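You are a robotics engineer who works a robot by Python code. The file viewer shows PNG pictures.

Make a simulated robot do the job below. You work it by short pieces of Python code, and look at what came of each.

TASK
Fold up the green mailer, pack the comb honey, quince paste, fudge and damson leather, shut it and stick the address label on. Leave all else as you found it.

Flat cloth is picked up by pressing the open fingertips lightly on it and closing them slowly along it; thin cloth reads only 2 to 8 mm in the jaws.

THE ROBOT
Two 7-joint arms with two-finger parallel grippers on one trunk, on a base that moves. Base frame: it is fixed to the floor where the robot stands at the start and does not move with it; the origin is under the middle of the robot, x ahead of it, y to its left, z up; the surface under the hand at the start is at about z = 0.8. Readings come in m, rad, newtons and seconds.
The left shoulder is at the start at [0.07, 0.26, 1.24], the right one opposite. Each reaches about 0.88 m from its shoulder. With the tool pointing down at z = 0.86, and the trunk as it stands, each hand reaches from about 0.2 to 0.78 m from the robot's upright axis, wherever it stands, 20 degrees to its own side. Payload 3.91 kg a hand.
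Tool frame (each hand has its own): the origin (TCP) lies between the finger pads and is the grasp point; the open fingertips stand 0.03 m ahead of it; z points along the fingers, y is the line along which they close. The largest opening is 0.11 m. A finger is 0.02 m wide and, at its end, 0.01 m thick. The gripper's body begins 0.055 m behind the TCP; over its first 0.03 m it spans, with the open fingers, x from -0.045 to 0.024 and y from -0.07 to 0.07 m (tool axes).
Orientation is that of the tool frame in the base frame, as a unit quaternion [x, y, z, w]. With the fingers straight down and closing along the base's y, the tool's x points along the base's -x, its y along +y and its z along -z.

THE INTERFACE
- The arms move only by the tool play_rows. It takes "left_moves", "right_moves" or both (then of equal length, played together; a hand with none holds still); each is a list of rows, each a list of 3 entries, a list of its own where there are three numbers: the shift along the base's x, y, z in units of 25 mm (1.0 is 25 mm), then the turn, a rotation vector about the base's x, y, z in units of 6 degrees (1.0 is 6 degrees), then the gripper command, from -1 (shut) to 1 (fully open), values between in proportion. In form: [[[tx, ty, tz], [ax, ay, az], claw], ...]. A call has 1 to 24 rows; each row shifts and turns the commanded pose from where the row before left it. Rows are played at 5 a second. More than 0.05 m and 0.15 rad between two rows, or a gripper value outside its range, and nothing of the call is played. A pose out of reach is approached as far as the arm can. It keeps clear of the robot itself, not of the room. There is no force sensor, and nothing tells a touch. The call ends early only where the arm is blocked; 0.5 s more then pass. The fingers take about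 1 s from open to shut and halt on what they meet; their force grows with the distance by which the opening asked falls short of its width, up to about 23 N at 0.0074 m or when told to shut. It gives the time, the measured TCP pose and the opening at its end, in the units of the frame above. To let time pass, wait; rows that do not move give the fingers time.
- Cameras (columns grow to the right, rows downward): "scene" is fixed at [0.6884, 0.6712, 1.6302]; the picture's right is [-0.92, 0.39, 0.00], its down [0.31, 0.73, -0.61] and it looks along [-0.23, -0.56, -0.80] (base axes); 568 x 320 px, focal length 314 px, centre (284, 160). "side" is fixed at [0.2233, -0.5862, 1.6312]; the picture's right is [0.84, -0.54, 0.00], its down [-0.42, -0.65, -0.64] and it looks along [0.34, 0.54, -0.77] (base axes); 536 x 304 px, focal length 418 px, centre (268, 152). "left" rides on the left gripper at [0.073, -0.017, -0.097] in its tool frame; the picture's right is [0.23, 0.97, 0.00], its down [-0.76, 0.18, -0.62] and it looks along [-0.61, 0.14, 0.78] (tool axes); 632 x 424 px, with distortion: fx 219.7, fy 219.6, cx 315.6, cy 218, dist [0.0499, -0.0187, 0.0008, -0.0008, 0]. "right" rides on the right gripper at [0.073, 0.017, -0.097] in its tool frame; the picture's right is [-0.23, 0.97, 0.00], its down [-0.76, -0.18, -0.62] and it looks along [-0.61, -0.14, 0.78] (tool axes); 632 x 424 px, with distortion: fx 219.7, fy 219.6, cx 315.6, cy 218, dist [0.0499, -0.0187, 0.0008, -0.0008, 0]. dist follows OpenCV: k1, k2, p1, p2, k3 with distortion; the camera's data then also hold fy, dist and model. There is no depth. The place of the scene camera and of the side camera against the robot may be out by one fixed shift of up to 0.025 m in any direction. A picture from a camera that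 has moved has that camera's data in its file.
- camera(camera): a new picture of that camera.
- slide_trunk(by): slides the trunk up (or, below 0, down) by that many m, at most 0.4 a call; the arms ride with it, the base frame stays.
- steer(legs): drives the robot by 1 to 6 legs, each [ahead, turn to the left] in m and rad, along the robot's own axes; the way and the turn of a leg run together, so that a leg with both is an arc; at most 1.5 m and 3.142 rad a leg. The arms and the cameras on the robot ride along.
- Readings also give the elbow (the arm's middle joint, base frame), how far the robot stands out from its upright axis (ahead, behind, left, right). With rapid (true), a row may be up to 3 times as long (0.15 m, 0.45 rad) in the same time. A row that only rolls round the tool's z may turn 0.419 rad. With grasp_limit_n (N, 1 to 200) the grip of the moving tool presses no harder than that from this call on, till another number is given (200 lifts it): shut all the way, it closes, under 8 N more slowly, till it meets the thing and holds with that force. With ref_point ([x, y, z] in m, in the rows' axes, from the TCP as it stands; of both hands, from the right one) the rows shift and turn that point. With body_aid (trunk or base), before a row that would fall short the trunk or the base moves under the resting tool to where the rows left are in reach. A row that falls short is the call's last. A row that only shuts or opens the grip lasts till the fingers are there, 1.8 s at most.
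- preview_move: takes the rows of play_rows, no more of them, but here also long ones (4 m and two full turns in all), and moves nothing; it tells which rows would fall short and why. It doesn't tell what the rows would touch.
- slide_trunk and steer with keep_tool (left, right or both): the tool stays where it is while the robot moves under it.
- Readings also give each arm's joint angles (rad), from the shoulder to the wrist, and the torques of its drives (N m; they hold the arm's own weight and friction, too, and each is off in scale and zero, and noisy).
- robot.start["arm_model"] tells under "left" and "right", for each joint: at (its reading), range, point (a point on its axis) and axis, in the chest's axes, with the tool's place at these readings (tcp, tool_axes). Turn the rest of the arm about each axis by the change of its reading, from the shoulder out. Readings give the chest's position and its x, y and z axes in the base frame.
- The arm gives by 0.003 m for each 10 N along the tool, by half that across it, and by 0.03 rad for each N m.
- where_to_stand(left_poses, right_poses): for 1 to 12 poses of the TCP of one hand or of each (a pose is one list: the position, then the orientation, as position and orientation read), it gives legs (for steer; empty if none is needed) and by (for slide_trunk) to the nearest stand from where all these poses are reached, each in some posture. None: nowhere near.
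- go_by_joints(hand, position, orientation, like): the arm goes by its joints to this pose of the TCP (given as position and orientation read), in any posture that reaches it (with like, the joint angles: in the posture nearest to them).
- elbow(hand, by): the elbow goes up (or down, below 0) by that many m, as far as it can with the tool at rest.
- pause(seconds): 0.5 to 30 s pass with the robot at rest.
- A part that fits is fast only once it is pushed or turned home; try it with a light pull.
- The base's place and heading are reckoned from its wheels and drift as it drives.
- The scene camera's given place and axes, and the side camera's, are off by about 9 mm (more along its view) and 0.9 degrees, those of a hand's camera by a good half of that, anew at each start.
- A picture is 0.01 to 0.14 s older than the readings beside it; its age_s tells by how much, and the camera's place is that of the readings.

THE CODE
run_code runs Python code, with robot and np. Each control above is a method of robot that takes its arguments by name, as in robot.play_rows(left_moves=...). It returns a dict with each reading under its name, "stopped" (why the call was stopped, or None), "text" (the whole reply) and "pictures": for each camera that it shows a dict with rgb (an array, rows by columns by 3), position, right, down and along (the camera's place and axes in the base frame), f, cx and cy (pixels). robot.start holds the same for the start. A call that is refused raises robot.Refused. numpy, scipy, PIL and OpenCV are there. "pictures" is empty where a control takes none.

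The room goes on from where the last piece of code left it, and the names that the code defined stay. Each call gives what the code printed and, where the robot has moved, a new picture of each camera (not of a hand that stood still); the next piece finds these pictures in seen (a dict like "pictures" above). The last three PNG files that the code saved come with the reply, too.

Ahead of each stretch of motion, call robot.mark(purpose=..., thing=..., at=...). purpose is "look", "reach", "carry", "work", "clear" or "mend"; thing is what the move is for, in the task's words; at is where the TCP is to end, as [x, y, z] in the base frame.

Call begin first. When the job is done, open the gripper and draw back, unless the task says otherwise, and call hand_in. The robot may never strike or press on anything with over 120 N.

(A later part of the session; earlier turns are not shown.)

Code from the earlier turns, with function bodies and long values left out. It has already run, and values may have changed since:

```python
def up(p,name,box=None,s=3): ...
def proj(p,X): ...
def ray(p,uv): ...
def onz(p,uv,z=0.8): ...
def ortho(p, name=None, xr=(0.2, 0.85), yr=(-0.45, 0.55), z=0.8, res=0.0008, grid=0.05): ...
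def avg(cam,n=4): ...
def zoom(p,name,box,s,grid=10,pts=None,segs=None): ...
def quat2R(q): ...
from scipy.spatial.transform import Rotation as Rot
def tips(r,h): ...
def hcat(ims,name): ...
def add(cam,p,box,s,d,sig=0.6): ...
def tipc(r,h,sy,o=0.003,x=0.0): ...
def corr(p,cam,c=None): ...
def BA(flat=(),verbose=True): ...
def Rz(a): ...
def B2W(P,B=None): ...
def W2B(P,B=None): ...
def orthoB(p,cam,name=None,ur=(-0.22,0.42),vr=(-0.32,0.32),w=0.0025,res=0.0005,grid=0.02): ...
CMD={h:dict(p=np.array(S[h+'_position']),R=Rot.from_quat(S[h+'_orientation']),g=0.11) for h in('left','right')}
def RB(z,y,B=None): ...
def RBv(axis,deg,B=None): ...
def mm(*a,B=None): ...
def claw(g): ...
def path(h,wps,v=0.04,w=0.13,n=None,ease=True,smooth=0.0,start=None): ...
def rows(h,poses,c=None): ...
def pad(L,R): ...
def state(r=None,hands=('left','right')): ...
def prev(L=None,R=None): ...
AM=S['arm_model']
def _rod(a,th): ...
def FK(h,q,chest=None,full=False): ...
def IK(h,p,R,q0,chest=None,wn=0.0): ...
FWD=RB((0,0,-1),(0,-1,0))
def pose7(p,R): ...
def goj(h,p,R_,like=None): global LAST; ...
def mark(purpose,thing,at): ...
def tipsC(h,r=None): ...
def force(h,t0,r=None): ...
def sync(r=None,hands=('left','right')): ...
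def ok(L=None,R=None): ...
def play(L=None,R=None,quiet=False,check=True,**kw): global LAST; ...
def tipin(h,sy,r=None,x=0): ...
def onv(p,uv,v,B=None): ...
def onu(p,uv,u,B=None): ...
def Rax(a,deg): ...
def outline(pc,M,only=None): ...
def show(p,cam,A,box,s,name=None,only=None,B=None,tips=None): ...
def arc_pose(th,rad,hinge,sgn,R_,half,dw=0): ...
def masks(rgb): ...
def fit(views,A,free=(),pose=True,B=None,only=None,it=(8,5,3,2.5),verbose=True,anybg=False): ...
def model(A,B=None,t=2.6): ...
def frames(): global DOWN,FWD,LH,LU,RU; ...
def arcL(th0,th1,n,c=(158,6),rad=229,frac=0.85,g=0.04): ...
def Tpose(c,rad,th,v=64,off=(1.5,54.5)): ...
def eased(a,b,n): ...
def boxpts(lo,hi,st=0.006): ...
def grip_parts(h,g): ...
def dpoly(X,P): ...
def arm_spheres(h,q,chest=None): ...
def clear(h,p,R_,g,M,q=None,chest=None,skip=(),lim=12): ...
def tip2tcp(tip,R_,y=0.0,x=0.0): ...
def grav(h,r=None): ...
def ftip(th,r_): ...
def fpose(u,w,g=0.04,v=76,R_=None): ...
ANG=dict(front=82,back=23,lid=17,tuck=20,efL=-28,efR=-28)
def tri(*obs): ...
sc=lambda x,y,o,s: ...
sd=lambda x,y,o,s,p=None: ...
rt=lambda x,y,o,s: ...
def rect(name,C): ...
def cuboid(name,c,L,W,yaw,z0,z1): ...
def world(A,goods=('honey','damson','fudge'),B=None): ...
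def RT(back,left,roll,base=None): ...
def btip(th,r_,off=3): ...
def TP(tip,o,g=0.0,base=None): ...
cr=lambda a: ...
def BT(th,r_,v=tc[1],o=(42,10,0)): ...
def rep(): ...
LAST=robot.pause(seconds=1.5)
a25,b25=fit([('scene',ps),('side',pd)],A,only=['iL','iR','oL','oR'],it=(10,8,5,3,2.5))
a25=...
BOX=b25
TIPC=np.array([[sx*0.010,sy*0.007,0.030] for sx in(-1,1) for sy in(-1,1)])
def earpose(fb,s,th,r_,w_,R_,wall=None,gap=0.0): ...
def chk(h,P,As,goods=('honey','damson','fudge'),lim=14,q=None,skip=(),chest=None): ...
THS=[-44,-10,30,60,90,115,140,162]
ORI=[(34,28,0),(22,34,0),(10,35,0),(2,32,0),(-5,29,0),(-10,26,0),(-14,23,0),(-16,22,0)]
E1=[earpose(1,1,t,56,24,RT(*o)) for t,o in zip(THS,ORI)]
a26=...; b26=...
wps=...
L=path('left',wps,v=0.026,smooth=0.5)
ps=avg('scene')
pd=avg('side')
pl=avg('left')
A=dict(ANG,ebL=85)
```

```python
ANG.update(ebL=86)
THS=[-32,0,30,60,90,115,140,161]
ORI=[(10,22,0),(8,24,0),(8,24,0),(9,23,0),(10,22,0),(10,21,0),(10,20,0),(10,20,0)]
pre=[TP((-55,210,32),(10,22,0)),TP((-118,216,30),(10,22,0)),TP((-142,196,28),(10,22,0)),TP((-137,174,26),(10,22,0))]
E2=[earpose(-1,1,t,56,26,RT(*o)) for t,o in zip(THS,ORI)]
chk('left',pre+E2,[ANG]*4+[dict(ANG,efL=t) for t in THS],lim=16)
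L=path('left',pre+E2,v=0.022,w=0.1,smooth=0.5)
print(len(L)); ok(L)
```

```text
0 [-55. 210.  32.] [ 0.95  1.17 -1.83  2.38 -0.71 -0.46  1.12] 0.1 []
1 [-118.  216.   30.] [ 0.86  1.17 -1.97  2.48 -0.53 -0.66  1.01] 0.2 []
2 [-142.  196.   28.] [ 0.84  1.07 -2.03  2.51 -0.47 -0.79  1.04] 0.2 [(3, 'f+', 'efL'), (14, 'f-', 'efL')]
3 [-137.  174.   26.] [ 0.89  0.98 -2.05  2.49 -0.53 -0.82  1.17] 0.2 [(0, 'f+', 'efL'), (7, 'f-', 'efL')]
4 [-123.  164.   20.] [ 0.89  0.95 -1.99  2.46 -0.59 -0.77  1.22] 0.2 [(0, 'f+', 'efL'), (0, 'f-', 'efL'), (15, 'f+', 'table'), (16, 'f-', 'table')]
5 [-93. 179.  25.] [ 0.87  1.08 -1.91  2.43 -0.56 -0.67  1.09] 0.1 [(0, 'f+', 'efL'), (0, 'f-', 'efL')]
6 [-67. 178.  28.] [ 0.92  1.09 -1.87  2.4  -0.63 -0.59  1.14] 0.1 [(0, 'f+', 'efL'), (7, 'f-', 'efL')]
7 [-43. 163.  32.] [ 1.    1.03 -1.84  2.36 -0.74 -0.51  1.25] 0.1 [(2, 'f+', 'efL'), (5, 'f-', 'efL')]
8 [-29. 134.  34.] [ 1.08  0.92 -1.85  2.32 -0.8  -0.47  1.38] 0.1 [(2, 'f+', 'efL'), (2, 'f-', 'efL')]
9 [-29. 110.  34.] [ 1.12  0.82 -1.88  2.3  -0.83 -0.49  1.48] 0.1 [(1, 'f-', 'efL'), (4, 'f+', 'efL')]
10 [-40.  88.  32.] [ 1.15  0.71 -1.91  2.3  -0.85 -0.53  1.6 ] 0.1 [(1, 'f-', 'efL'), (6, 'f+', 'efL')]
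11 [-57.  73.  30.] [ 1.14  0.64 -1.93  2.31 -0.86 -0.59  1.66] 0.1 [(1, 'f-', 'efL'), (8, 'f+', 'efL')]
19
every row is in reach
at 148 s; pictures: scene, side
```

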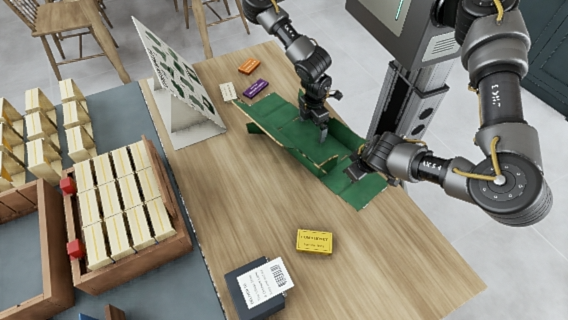

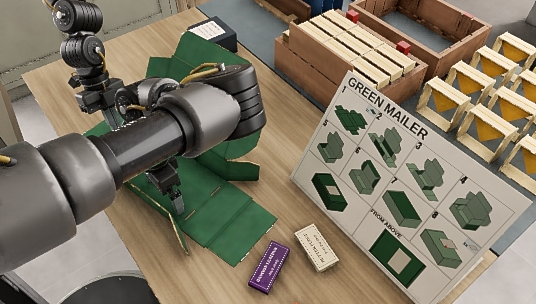

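```python
ORI=[(8,30,0),(7,29,0),(8,27,0),(9,24,0),(10,22,0),(10,21,0),(10,20,0),(10,20,0)]
pre=[TP((-55,212,30),(9,26,0)),TP((-118,219,26),(9,30,0)),TP((-147,197,24),(9,31,0)),TP((-143,172,24),(9,31,0))]
E2=[earpose(-1,1,t,56,26,RT(*o)) for t,o in zip(THS,ORI)]
chk('left',pre+E2[:2],[ANG]*4+[dict(ANG,efL=t) for t in THS],lim=16)
L=path('left',pre+E2,v=0.022,w=0.1,smooth=0.5)
mark('work','green mailer: left front ear',L[-1][0])
r=play(L=L+[L[-1]]*4)
ps=avg('scene'); pl=avg('left')
A=dict(ANG,efL=158,front=79)
show(ps,'scene',A,(260,90,420,230),6,'a.png',tips='left')
show(pl,'left',A,(0,0,632,424),1.6,'c.png')
```

```text
0 [-55. 212.  30.] [ 0.81  1.24 -1.72  2.36 -0.62 -0.42  0.97] 0.1 []
1 [-118.  219.   26.] [ 0.55  1.3  -1.74  2.41 -0.34 -0.5   0.7 ] 0.1 []
2 [-147.  197.   24.] [ 0.49  1.22 -1.78  2.44 -0.23 -0.61  0.63] 0.1 [(10, 'f+', 'efL')]
3 [-143.  172.   24.] [ 0.57  1.14 -1.83  2.45 -0.26 -0.67  0.72] 0.2 [(0, 'f+', 'efL'), (13, 'f-', 'efL')]
4 [-123.  165.   20.] [ 0.64  1.11 -1.83  2.43 -0.34 -0.68  0.82] 0.1 [(0, 'f+', 'efL'), (0, 'f-', 'efL'), (14, 'f+', 'table'), (15, 'f-', 'table')]
5 [-93. 179.  25.] [ 0.72  1.16 -1.81  2.41 -0.42 -0.6   0.88] 0.1 [(0, 'f+', 'efL'), (0, 'f-', 'efL')]
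every row is in reach
t 153.1
left B [-50.5  83.   56.8] errB [ 1.  -0.5 -0.6] rot [-0.15 -0.03 -0.06] w 0.0 q [ 1.23  0.61 -2.08  2.31 -0.73 -0.58  1.66] elb [0.37 0.45 1.17]
right B [-42.  -37.6  33.1] errB [-0.8  1.2  9.1] rot [0.03 0.11 0.4 ] w 109.9 q [ 1.37 -0.2  -2.12  1.79 -1.12 -0.3  -2.89] elb [ 0.42 -0.16  1.2 ]
at 153 s; pictures: scene, left, side, a.png, c.png
```

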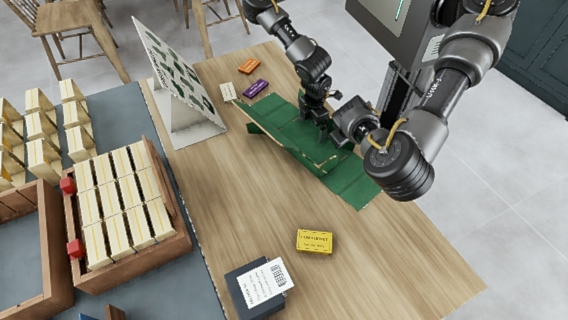

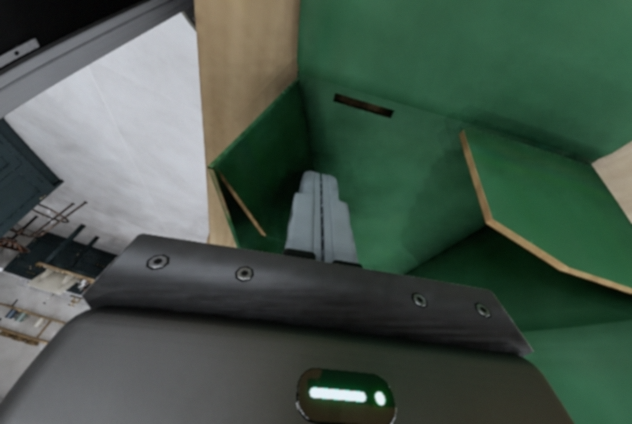

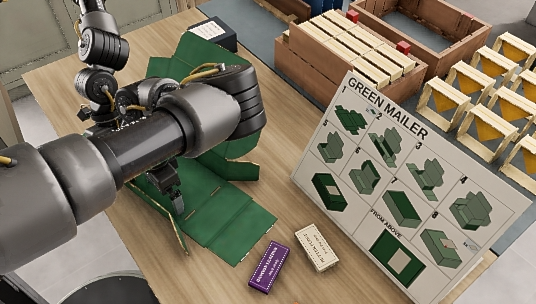

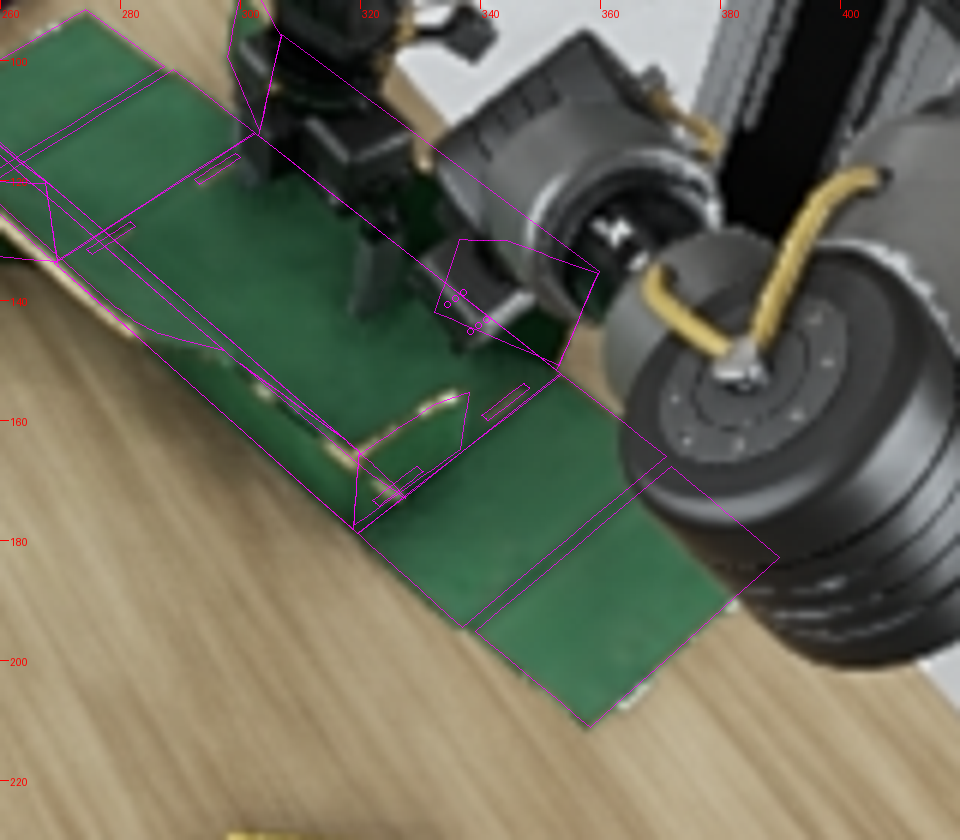

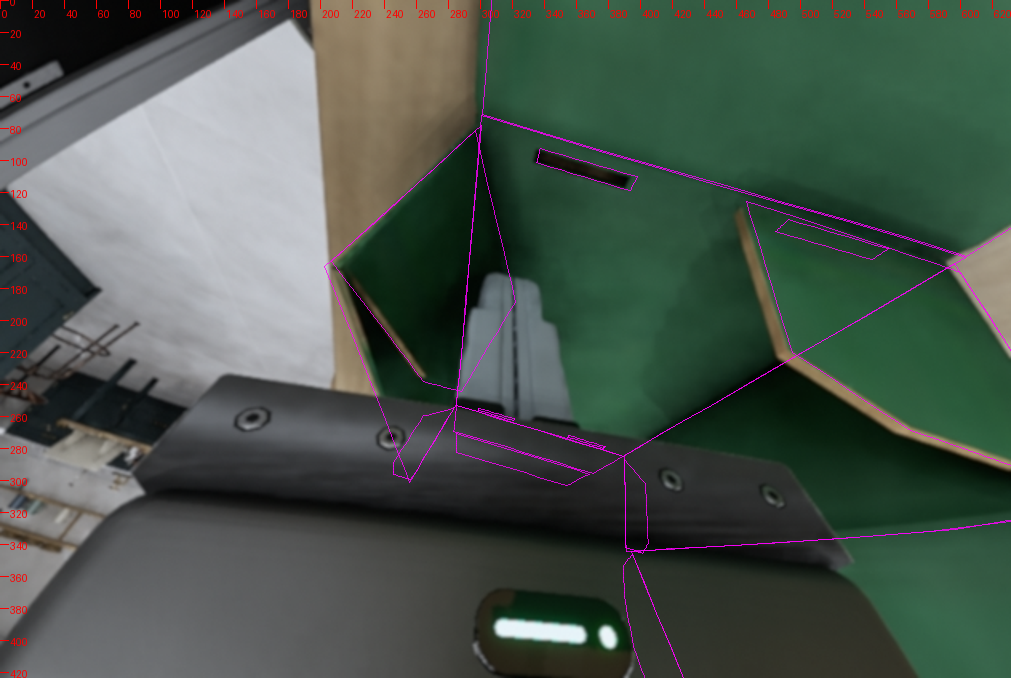

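```python
wps=[earpose(-1,1,t,r_,26,RT(*o)) for t,r_,o in [(135,57,(10,20,0)),(105,59,(10,20,0)),(78,62,(9,19,0))]]+[TP((-18,190,32),(8,17,-8))]
L=path('left',wps,v=0.026,smooth=0.5)
mark('clear','green mailer: left front ear',L[-1][0])
r=play(L=L)
ps=avg('scene'); pl=avg('left')
ANG.update(efL=85,ebL=88)
show(ps,'scene',ANG,(260,90,420,230),6,'a.png',tips='left')
show(pl,'left',ANG,(0,0,632,424),1.6,'c.png')
print(LAST['chest position'])
```

```text
every row is in reach
t 154.8
left B [-14.8 200.7  59.9] errB [-1.   2.1 -0.5] rot [-0.05 -0.33 -0.38] w 0.0 q [ 1.26  0.99 -2.12  2.33 -0.71 -0.48  1.19] elb [0.28 0.56 1.21]
right B [-42.  -37.6  33.1] errB [-0.8  1.2  9.1] rot [0.03 0.11 0.4 ] w 109.9 q [ 1.36 -0.2  -2.12  1.78 -1.11 -0.3  -2.9 ] elb [ 0.42 -0.16  1.2 ]
[-0.0019, -0.0007, 1.296]
at 155 s; pictures: scene, left, side, a.png, c.png
```

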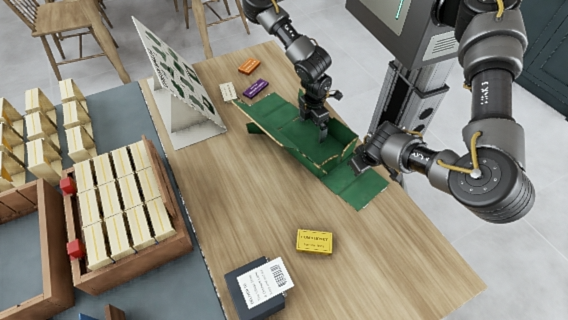

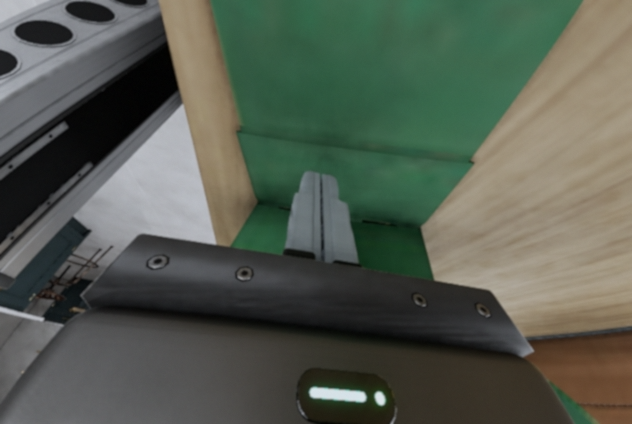

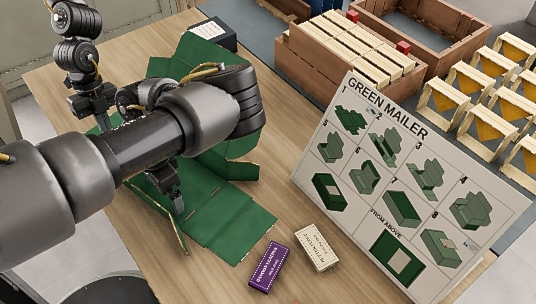

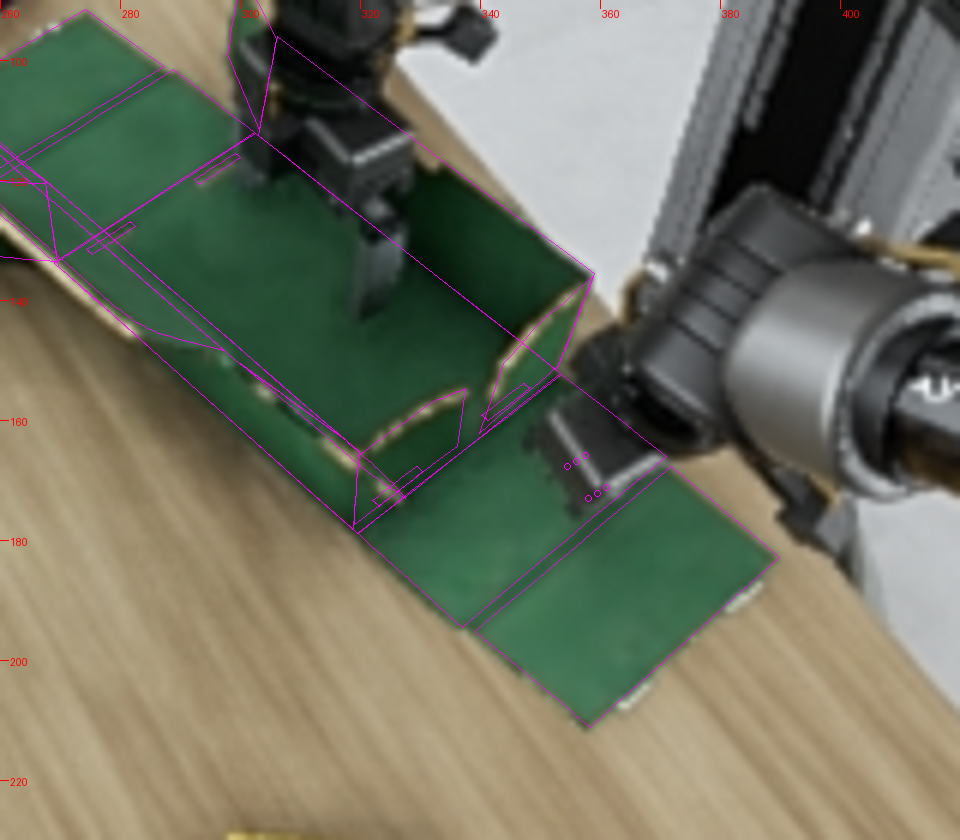

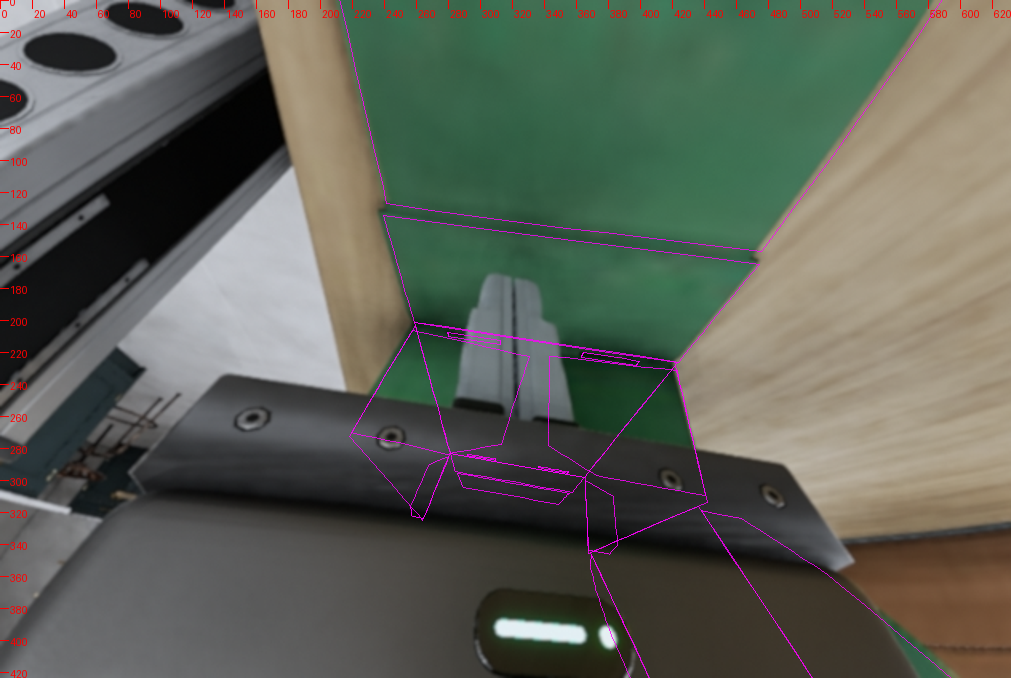

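```python
def SR(s,beta,back=0): return RBv((1,0,0),-s*beta)*RBv((0,1,0),back)*FWD
def SP(s,y,z,beta,g,which='o',u=-5,back=0):
    """pad-side tip edge of the outer ('o') or inner ('i') finger at y (outward of the side crease), z; g in mm"""
    R_=SR(s,beta,back); sy=(-s if which=='o' else s)
    return (tip2tcp(mm(u,s*(126.5+y),z),R_,y=sy*g/2000),R_,g/1000)
def chain(c1,c23,r_,off=1.5):
    a=np.radians(c1); b=np.radians(c1+c23/2); p=np.radians(c1+c23)
    P=np.array([0,2.0])+75.5*np.array([np.cos(a),np.sin(a)])+6*np.array([np.cos(b),np.sin(b)])
    return P+r_*np.array([np.cos(p),np.sin(p)])+off*np.array([np.sin(p),-np.cos(p)])
def other_gap(h,p,R_,g,q,chest=None,qo=None,po=None):
    o='right' if h=='left' else 'left'
    po=po or (np.array(LAST[o+'_position']),Rot.from_quat(LAST[o+'_orientation']),LAST[o+'_gripper_width'])
    qo=LAST[o+'_joint angles'] if qo is None else qo
    def cloud(h,p,R_,g,q):
        X=np.vstack([R_.apply(Q[::3])+p for Q in grip_parts(h,g).values()]); r_=np.zeros(len(X))
        sp=arm_spheres(h,q,chest); return np.vstack([X,[s[0] for s in sp]]),np.r_[r_,[s[1] for s in sp]]
    X,a=cloud(h,p,R_,g,q); Y,b=cloud(o,*po,qo)
    from scipy.spatial.distance import cdist
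    return round((cdist(X,Y)-a[:,None]-b[None]).min()*1000)
seq=[((159,0.5,2,110,'o'),0,0),((153,24,8,100,'o'),5,8),((132,42,30,60,'o'),15,25),((78,80,30,56,'o'),27,55),((28,106,30,56,'o'),55,58),((-12,108,35,56,'o'),76,60),((*chain(88,68,44),40,50,'o'),88,68),
     ((*chain(88,68,44),40,0,'o'),88,68),((*chain(88,70,51),12,0,'i'),88,70),((*chain(88,75,51),8,66,'i'),88,75),((*chain(88,120,54),0,56,'i'),88,120),((*chain(89,155,62),0,38,'i'),89,155),((-8,14,0,10,'i'),90,180)]
c0=np.array(LAST['chest position'])
for dz in (0,0.08):
    ch=c0+[0,0,dz]; q=LAST['left_joint angles']
    qo,e,m,el=IK('right',np.array(LAST['right_position']),Rot.from_quat(LAST['right_orientation']),LAST['right_joint angles'],ch); print('dz',dz,qo.round(2),e,el)
    for a,c1,c23 in seq:
        p,R_,g=SP(1,*a); q,e,m,el=IK('left',p,R_,q,ch)
        print(np.round(a[:4]),q.round(2),round(e*1000,1),'gap',other_gap('left',p,R_,g,q,ch,qo),clear('left',p,R_,g,world(dict(ANG,oL=c1,iL=c23)),q,ch,skip=[(f,k) for f in('f+','f-') for k in('iL','oL','efL','ebL')],lim=12))
```

```text
dz 0 [ 1.42 -0.24 -2.2   1.79 -1.02 -0.26 -2.87] 0.0001532463015150405 [ 0.42222941 -0.14572597  1.22298453]
[159.   0.   2. 110.] [ 1.2   0.84 -2.1   2.31 -1.04 -0.71  0.09] 0.1 gap 127 [(0, 'f-', 'table'), (4, 'f+', 'table')]
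[153  24   8 100] [ 1.22  0.98 -2.05  2.4  -0.96 -0.69 -0.05] 0.1 gap 140 []
[132  42  30  60] [ 0.73  1.39 -1.6   2.36 -0.48 -0.37 -0.74] 0.1 gap 170 []
[78 80 30 56] [ 1.18  1.25 -1.95  2.48 -0.55 -0.5  -0.47] 0.2 gap 120 []
[ 28 106  30  56] [ 1.59  0.95 -2.42  2.51 -0.34 -0.58 -0.26] 5.8 gap 71 []
[-12 108  35  56] [ 1.39  0.95 -2.13  2.51 -0.44 -0.62 -0.23] 0.5 gap 36 []
[-40. 102.  40.  50.] [ 1.19  0.97 -1.95  2.47 -0.4  -0.61 -0.35] 0.2 gap 15 []
[-40. 102.  40.   0.] [ 1.07  1.05 -1.87  2.44 -0.38 -0.56 -0.47] 0.1 gap 52 []
[-47. 103.  12.   0.] [ 1.59  0.41 -2.17  2.46 -0.97 -0.56  0.62] 0.2 gap 5 []
[-49.  99.   8.  66.] [ 1.58  0.43 -2.2   2.47 -1.01 -0.56  0.63] 0.2 gap 28 []
[-51.  57.   0.  56.] [ 1.5   0.29 -2.21  2.32 -1.1  -0.48  0.7 ] 0.1 gap 13 []
[-33.  24.   0.  38.] [ 1.4   0.34 -2.2   2.25 -1.1  -0.55  0.59] 0.1 gap 8 []
[-8 14  0 10] [ 1.36  0.38 -2.2   2.24 -1.1  -0.58  0.54] 0.0 gap 17 [(11, 'f+', 'base'), (12, 'f-', 'base')]
dz 0.08 [ 1.3  -0.31 -2.41  1.58 -0.82 -0.26 -2.98] 0.00034756166417382887 [ 0.40296112 -0.12633564  1.25868737]
[159.   0.   2. 110.] [ 0.89  0.86 -1.9   2.06 -0.89 -0.75 -0.26] 0.0 gap 129 [(0, 'f-', 'table'), (4, 'f+', 'table')]
[153  24   8 100] [ 0.84  0.99 -1.79  2.15 -0.82 -0.72 -0.39] 0.0 gap 140 []
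[132  42  30  60] [ 0.13  1.23 -1.05  2.13 -0.5  -0.34 -0.95] 0.0 gap 170 []
[78 80 30 56] [ 0.44  1.17 -1.28  2.26 -0.59 -0.49 -0.73] 0.0 gap 120 []
[ 28 106  30  56] [ 0.86  1.05 -1.69  2.34 -0.57 -0.6  -0.49] 0.1 gap 71 []
[-12 108  35  56] [ 0.77  0.99 -1.58  2.31 -0.54 -0.6  -0.53] 0.1 gap 36 []
[-40. 102.  40.  50.] [ 0.48  0.94 -1.24  2.26 -0.6  -0.55 -0.66] 0.0 gap 15 []
[-40. 102.  40.   0.] [ 0.3   0.96 -1.06  2.22 -0.63 -0.5  -0.77] 0.0 gap 52 []
[-47. 103.  12.   0.] [ 1.28  0.5  -2.06  2.26 -0.98 -0.67  0.33] 0.0 gap 4 []
[-49.  99.   8.  66.] [ 1.28  0.52 -2.1   2.26 -1.02 -0.67  0.35] 0.0 gap 28 []
[-51.  57.   0.  56.] [ 1.26  0.35 -2.16  2.1  -1.08 -0.59  0.44] 0.0 gap 10 []
[-33.  24.   0.  38.] [ 1.16  0.4  -2.12  2.01 -1.05 -0.64  0.3 ] 0.0 gap 6 []
[-8 14  0 10] [ 1.12  0.44 -2.1   1.99 -1.04 -0.66  0.24] 0.0 gap 15 [(11, 'f+', 'base'), (12, 'f-', 'base')]
at 155 s; pictures: none, as the robot has not moved
```

```python
pH=mm(-36,-66,32.7); RH=CMD['right']['R']
qo,e,m,el=IK('right',pH,RH,LAST['right_joint angles']); print(qo.round(2),e, clear('right',pH,RH,0.11,world(ANG),qo,lim=15))
U=3
seq=[((159,0.5,2,110,'o',U,0),0,0),((153,24,8,100,'o',U,0),5,8),((132,42,30,60,'o',U,5),15,25),((78,80,30,56,'o',U,12),27,55),((28,106,30,56,'o',U,14),55,58),((-12,108,35,56,'o',U,14),76,60),((*chain(88,68,44),40,50,'o',U,14),88,68),
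     ((*chain(88,68,44),40,0,'o',U,14),88,68),((*chain(88,70,51),12,0,'i',U,12),88,70),((*chain(88,75,51),8,66,'i',U,10),88,75),((*chain(88,120,54),0,56,'i',U,3),88,120),((*chain(89,155,62),0,38,'i',0,0),89,155),((-8,14,0,10,'i',0,0),90,180)]
q=LAST['left_joint angles']
for a,c1,c23 in seq:
    p,R_,g=SP(1,*a); q,e,m,el=IK('left',p,R_,q)
    print(np.round(a[:4]),q.round(2),round(e*1000,1),'gap',other_gap('left',p,R_,g,q,None,qo,(pH,RH,0.11)),clear('left',p,R_,g,world(dict(ANG,oL=c1,iL=c23)),q,None,skip=[(f,k) for f in('f+','f-') for k in('iL','oL','efL','ebL')],lim=20))
pd=avg('side')
a27,b27=fit([('scene',ps),('side',pd),('left',pl)],ANG,only=['iL','iR','oL','oR'],it=(5,3,2.5))
```

```text
[ 1.47 -0.2  -2.26  1.82 -0.94 -0.26 -2.89] 0.0001775581464439888 [(0, 'f+', 'base'), (0, 'f-', 'base'), (0, 'f-', 'oR'), (2, 'f+', 'table'), (2, 'f-', 'table')]
[159.   0.   2. 110.] [ 1.21  0.85 -2.09  2.3  -1.04 -0.69  0.07] 0.1 gap 155 [(0, 'f-', 'table'), (4, 'f+', 'table')]
[153  24   8 100] [ 1.22  0.99 -2.03  2.38 -0.96 -0.66 -0.07] 0.1 gap 168 []
[132  42  30  60] [ 0.74  1.36 -1.51  2.29 -0.62 -0.23 -0.68] 0.1 gap 199 []
[78 80 30 56] [ 1.16  1.21 -1.78  2.34 -0.76 -0.15 -0.4 ] 0.1 gap 148 []
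[ 28 106  30  56] [ 1.33  1.06 -1.87  2.37 -0.77 -0.15 -0.2 ] 0.1 gap 99 []
[-12 108  35  56] [ 1.26  1.   -1.8   2.35 -0.71 -0.17 -0.21] 0.1 gap 64 [(13, 'cam', 'dL')]
[-40. 102.  40.  50.] [ 1.12  0.99 -1.68  2.3  -0.67 -0.17 -0.3 ] 0.1 gap 44 [(6, 'cam', 'dL')]
[-40. 102.  40.   0.] [ 1.02  1.04 -1.62  2.28 -0.67 -0.15 -0.39] 0.0 gap 81 [(0, 'cam', 'dL')]
[-47. 103.  12.   0.] [ 1.53  0.58 -2.03  2.3  -0.94 -0.22  0.33] 0.1 gap 39 []
[-49.  99.   8.  66.] [ 1.54  0.59 -2.08  2.34 -0.99 -0.27  0.36] 0.1 gap 61 []
[-51.  57.   0.  56.] [ 1.5   0.35 -2.17  2.28 -1.07 -0.4   0.58] 0.1 gap 40 []
[-33.  24.   0.  38.] [ 1.4   0.35 -2.19  2.24 -1.1  -0.54  0.57] 0.0 gap 35 [(19, 'cam', 'dL'), (19, 'cam', 'lid')]
[-8 14  0 10] [ 1.37  0.39 -2.19  2.23 -1.1  -0.57  0.52] 0.0 gap 44 [(11, 'f+', 'base'), (12, 'f-', 'base'), (13, 'f+', 'table'), (13, 'f-', 'table'), (14, 'cam', 'dL'), (18, 'cam', 'lid')]
n [94, 67, 38] rms 0.61 dx [-0.7 -0.1  0.2] sd [0.2 0.3 0. ] {'front': np.float64(82.0), 'back': np.float64(86.0), 'lid': np.float64(-27.3), 'tuck': np.float64(-10.4), 'efL': 85, 'efR': -28, 'dL': 0, 'dR': 0, 'ebL': 88, 'ebR': -40} [0.3459 0.0738 0.8   ] 19.14
at 155 s; pictures: none, as the robot has not moved
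```

```python
BOX=b27; frames()
RH=CMD['right']['R']
Rr=path('right',[(mm(-42,-38,39),RH,0.106),(mm(-36,-58,40),RH,0.096),(mm(-36,-58,33),RH,0.096),(mm(-36,-58,24.3),RH,0.096)],n=12,smooth=0.1)
pre=SP(1,161,13,2,110,'o',0,0)
L=path('left',[(mm(-8,222,62),RT(3,8,-50),0.06),pre],n=12,smooth=1.0)
chk('left',L[::2],ANG,lim=20)
mark('reach','green mailer: left side wall',L[-1][0])
r=play(L=L,R=Rr)
ps=avg('scene'); pd=avg('side'); pl=avg('left')
a28,b28=fit([('scene',ps),('side',pd),('left',pl)],ANG,only=['iL','iR','oL','oR'],it=(5,3,2.5))
show(pl,'left',ANG,(0,0,632,424),1.6,'c.png',B=b28,tips='left')
print(tipin('left',-1),tipin('left',1))
```

```text
0 [-16. 193.  32.] [ 1.12  1.02 -1.9   2.33 -0.86 -0.48  1.15] 0.1 []
1 [-14. 203.  32.] [ 1.18  0.99 -1.97  2.35 -0.91 -0.52  0.98] 0.1 []
2 [-11. 212.  32.] [ 1.23  0.95 -2.03  2.37 -0.95 -0.58  0.8 ] 0.1 []
3 [ -8. 220.  29.] [ 1.25  0.92 -2.07  2.38 -0.99 -0.63  0.61] 0.1 []
4 [ -5. 226.  23.] [ 1.25  0.88 -2.09  2.36 -1.02 -0.65  0.4 ] 0.1 [(17, 'f-', 'iL'), (19, 'f-', 'table')]
5 [ -1. 231.  17.] [ 1.25  0.85 -2.12  2.35 -1.05 -0.68  0.18] 0.1 [(12, 'f-', 'iL'), (13, 'f-', 'table'), (16, 'f+', 'oL'), (18, 'f+', 'table')]
every row is in reach
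t 157.7
left B [ -1.2 233.5  43.9] errB [-1.2 -0.  -1. ] rot [-0.02 -0.25 -0.36] w 109.7 q [ 1.3   0.82 -2.19  2.35 -1.01 -0.7   0.14] elb [0.33 0.52 1.2 ]
right B [-36.1 -58.3  33.5] errB [-0.1 -0.3  9.2] rot [ 0.    0.   -0.17] w 95.9 q [ 1.38 -0.15 -2.13  1.81 -1.1  -0.3  -2.93] elb [ 0.43 -0.18  1.21]
n [73, 73, 51] rms 0.64 dx [-0.2  0.4  0.1] sd [0.1 0.1 0. ] {'front': np.float64(82.0), 'back': np.float64(86.0), 'lid': np.float64(-27.3), 'tuck': np.float64(-10.4), 'efL': 85, 'efR': -28, 'dL': 0, 'dR': 0, 'ebL': 88, 'ebR': -40} [0.3456 0.0741 0.8   ] 19.2
[ -0.73267612 287.30041961  11.98888296] [ -1.43935893 177.67062715  15.84883177]
at 158 s; pictures: scene, right, left, side, c.png
```

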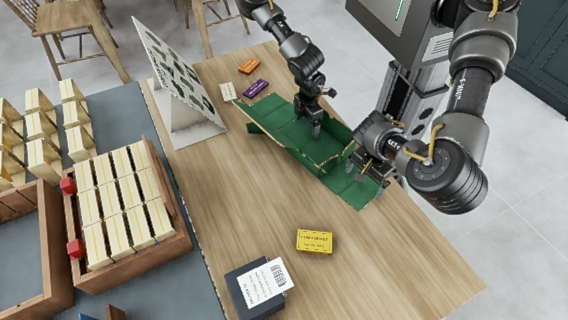

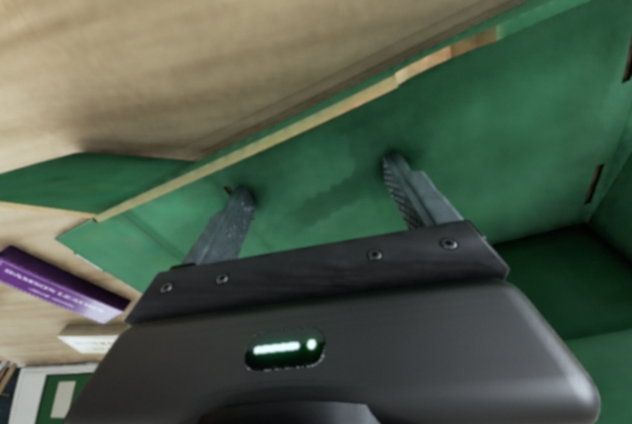

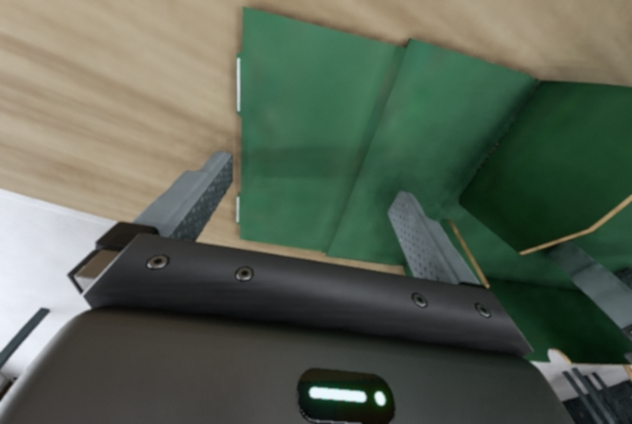

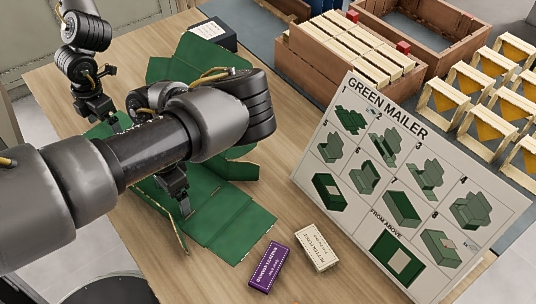

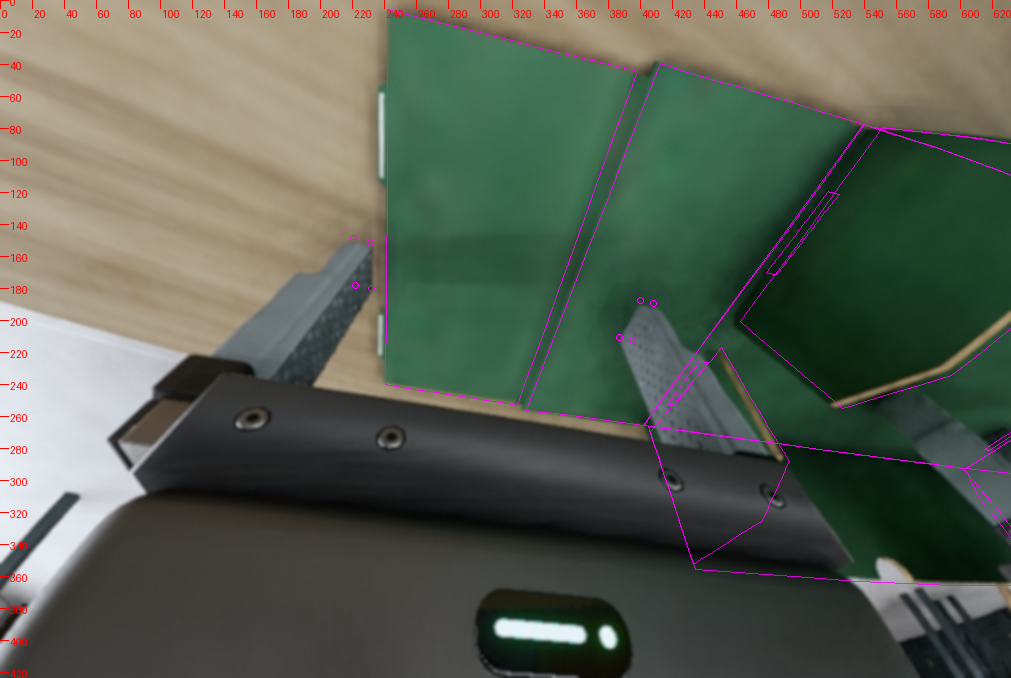

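```python
BOX=b28; frames()
p0=SP(1,160.5,-0.6,2,110,'o',0,0)
mark('reach','green mailer: left side wall',p0[0])
r=play(L=path('left',[p0],n=3),quiet=True); print(tipin('left',-1),tipin('left',1)); tq1=np.array(LAST['left_joint torques'])
mark('work','green mailer: left side wall',p0[0])
r=play(L=[(p0[0],p0[1],0.062)],grasp_limit_n=5)
print(tipin('left',-1),tipin('left',1),force('left',tq1))
pl=avg('left')
show(pl,'left',ANG,(120,60,480,300),2.8,'c.png',tips='left')
```

```text
every row is in reach
[ -0.11254181 286.47129731   0.43495416] [ -0.71529097 176.724319     3.79314478]
every row is in reach
t 163.9
left B [ -0.7 235.7  30.8] errB [-0.7  2.6 -0.5] rot [ 0.45 -0.21 -0.31] w 98.4 q [ 1.26  0.81 -2.19  2.32 -0.99 -0.71  0.1 ] elb [0.33 0.52 1.19]
right B [-36.  -58.7  33.5] errB [-0.1 -0.3  9.2] rot [ 0.    0.   -0.17] w 95.9 q [ 1.38 -0.15 -2.13  1.81 -1.1  -0.3  -2.93] elb [ 0.43 -0.18  1.21]
[ -0.3365906  284.05346524  -0.51569285] [ -0.88012791 185.69075399   2.13790891] (array([ 0.3,  5.8, -0.7]), array([ 0.53, -1.18,  2.57,  0.75,  1.79, -0.06, -0.07]))
at 166 s; pictures: scene, left, side, c.png
```

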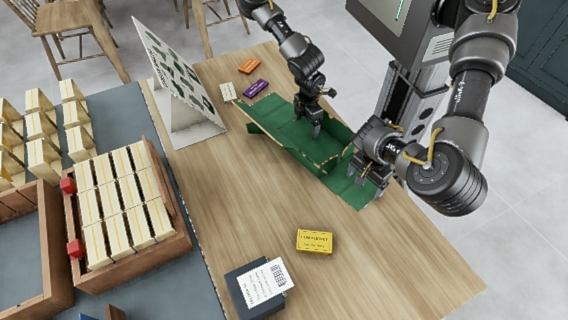

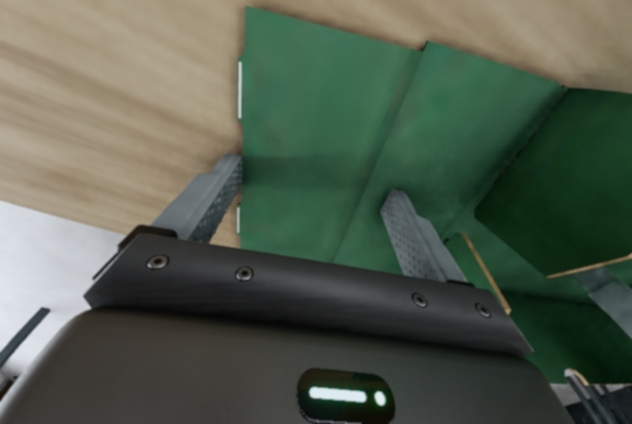

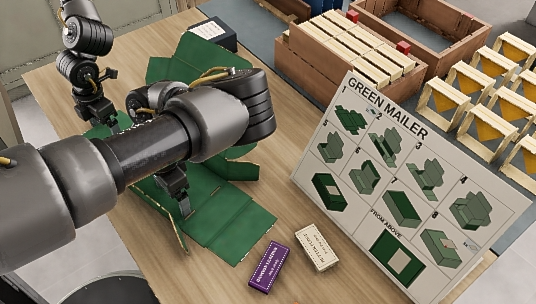

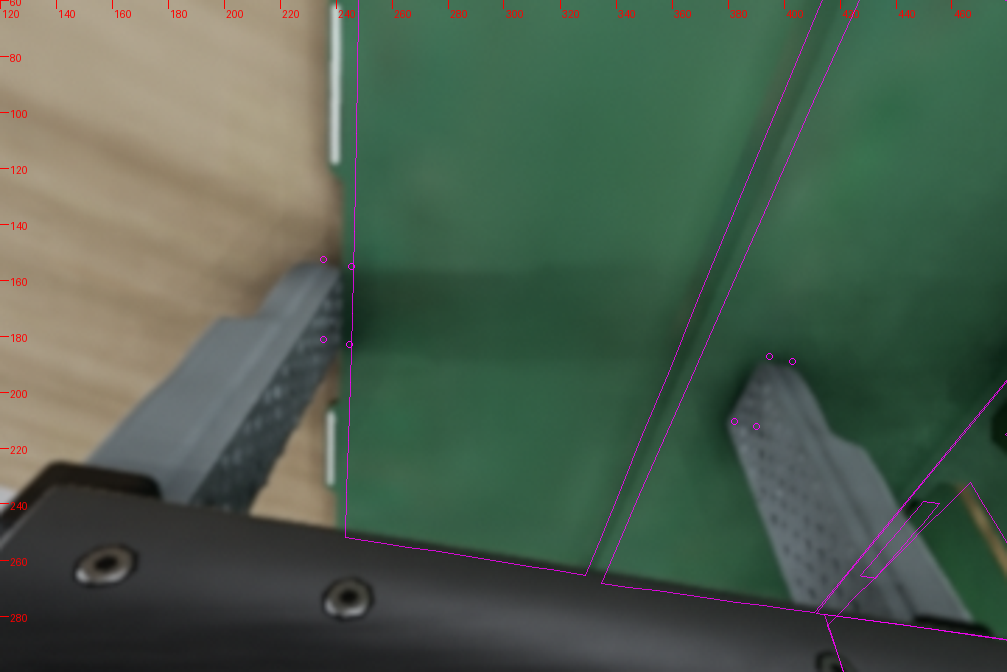

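```python
def G(P,g): return (P[0],P[1],g/1000)
wps=[G(SP(1,154,12,3,98,'o',0,0),62),G(SP(1,151,24,9,96,'o',1,0),62)]
L=path('left',wps,v=0.004,w=0.04,smooth=0.4)
mark('work','green mailer: left side wall',L[-1][0])
r=play(L=L)
print(tipin('left',-1),tipin('left',1),force('left',tq1))
ps=avg('scene'); pl=avg('left')
A=dict(ANG,oL=3,iL=14)
show(pl,'left',A,(0,0,632,424),1.6,'c.png',tips='left')
show(ps,'scene',A,(300,120,420,230),7,'a.png',tips='left')
```

```text
every row is in reach
t 169.3
left B [  1.8 236.4  60.8] errB [ 0.8  1.6 -0.3] rot [ 0.97 -0.04 -0.05] w 96.8 q [ 1.29  0.97 -2.13  2.4  -0.91 -0.67 -0.05] elb [0.29 0.56 1.21]
right B [-36.  -58.7  33.5] errB [-0.1 -0.3  9.2] rot [ 0.    0.   -0.17] w 95.9 q [ 1.38 -0.15 -2.13  1.81 -1.1  -0.3  -2.93] elb [ 0.43 -0.18  1.21]
[  1.82523795 280.1428664   24.33377788] [  1.73751051 184.2918097   37.85440039] (array([-1.2,  5.5,  0.3]), array([ 0.2 , -0.3 ,  3.12,  0.16,  2.16, -0.33, -0.17]))
at 173 s; pictures: scene, left, side, c.png, a.png
```

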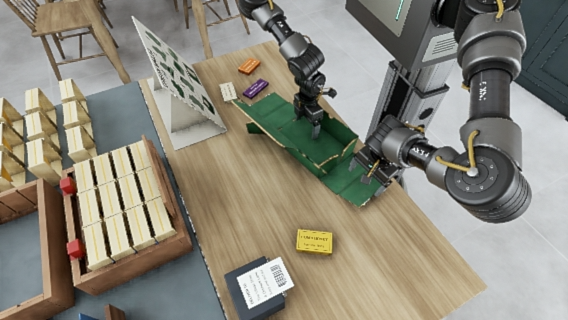

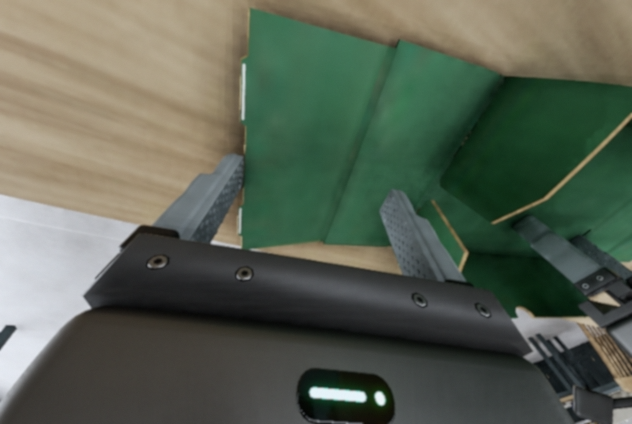

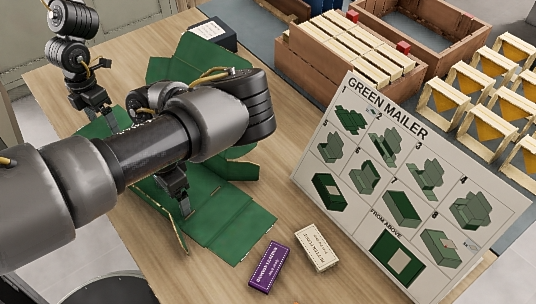

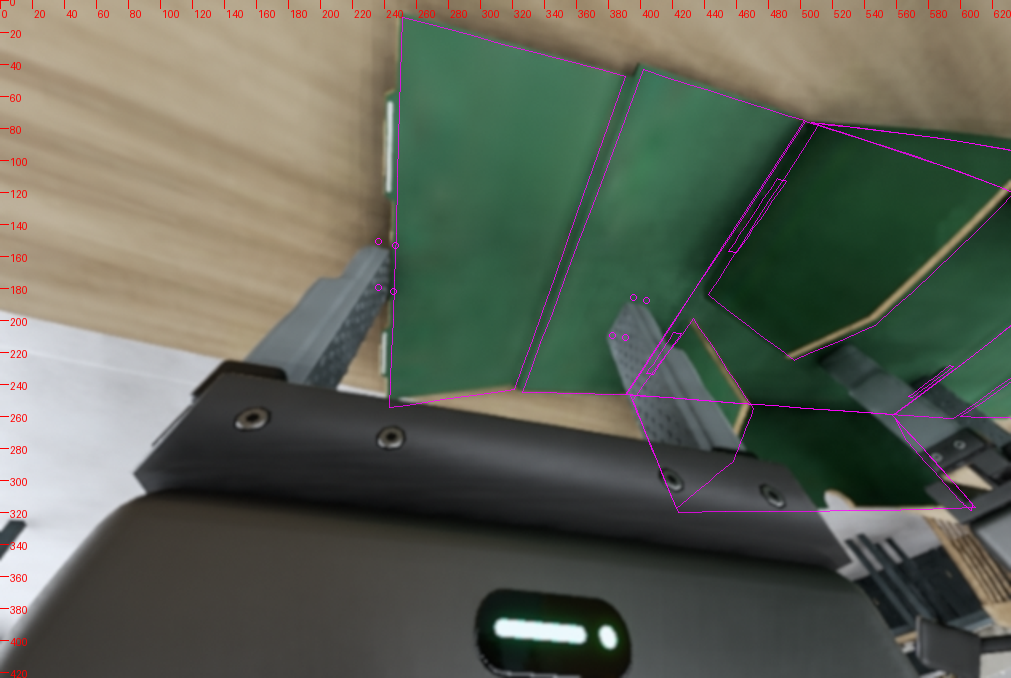

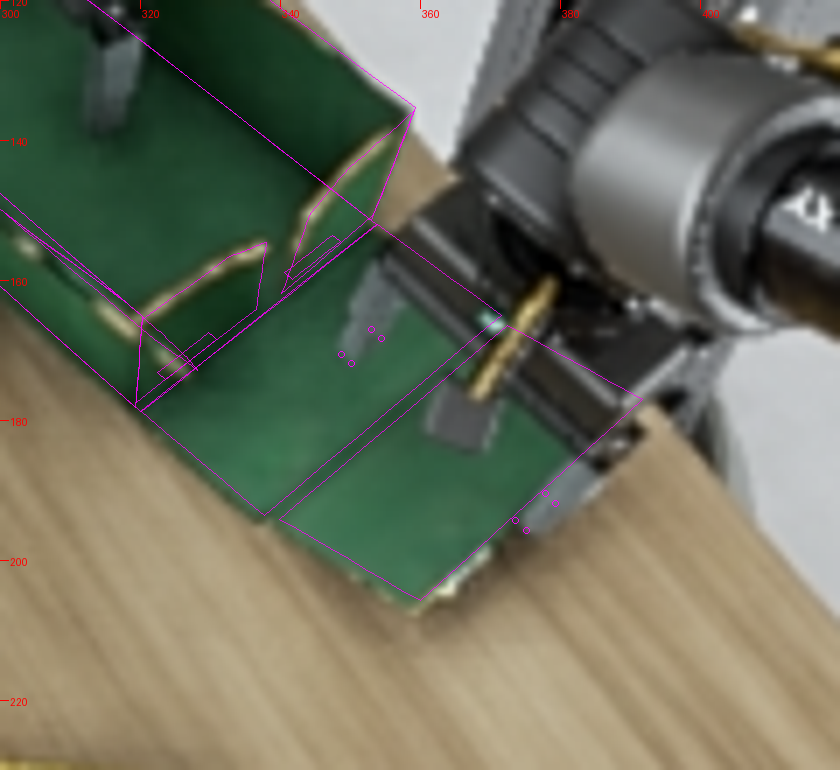

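```python
wps=[G(SP(1,147.5,32,19,96,'o',2,1),62),G(SP(1,142,39,28,96,'o',3,3),62),G(SP(1,133,46,31,94,'o',3,5),62)]
L=path('left',wps,v=0.005,w=0.05,smooth=0.4)
mark('work','green mailer: left side wall',L[-1][0])
r=play(L=L)
print(tipin('left',-1),tipin('left',1),force('left',tq1))
ps=avg('scene'); pl=avg('left')
A=dict(ANG,oL=15,iL=30)
a29,_=fit([('scene',ps),('left',pl)],A,free=['oL','iL'],pose=False,only=['iL','oL'],it=(20,12,8,5,3))
show(pl,'left',a29,(0,0,632,424),1.6,'c.png',tips='left')
show(ps,'scene',a29,(300,120,420,230),7,'a.png',tips='left')
```

```text
every row is in reach
t 176.8
left B [  6.4 235.2  97.1] errB [0.8 0.6 1.3] rot [ 0.21 -0.32 -0.18] w 80.5 q [ 1.19  1.34 -2.    2.34 -0.52 -0.26 -0.62] elb [0.17 0.62 1.24]
right B [-35.9 -58.7  33.5] errB [-0.  -0.4  9.2] rot [ 0.    0.   -0.17] w 95.9 q [ 1.38 -0.15 -2.13  1.81 -1.1  -0.3  -2.93] elb [ 0.43 -0.18  1.21]
[  4.13338557 254.49355717  50.80944735] [  3.68594428 185.34014325  92.01448515] (array([ 2. , -3.8,  0.2]), array([-4.57,  2.26,  1.13, -0.29,  0.71,  0.27, -0.1 ]))
n [32, 37] rms 0.62 dx [-15.6 -32.4] sd [0.5 2.1] {'front': np.float64(82.0), 'back': np.float64(86.0), 'lid': np.float64(-27.3), 'tuck': np.float64(-10.4), 'efL': 85, 'efR': -28, 'dL': 0, 'dR': 0, 'ebL': 88, 'ebR': -40, 'oL': np.float64(-0.6), 'iL': np.float64(-2.4)} [0.3456 0.0741 0.8   ] 19.2
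at 178 s; pictures: scene, left, side, c.png, a.png
```

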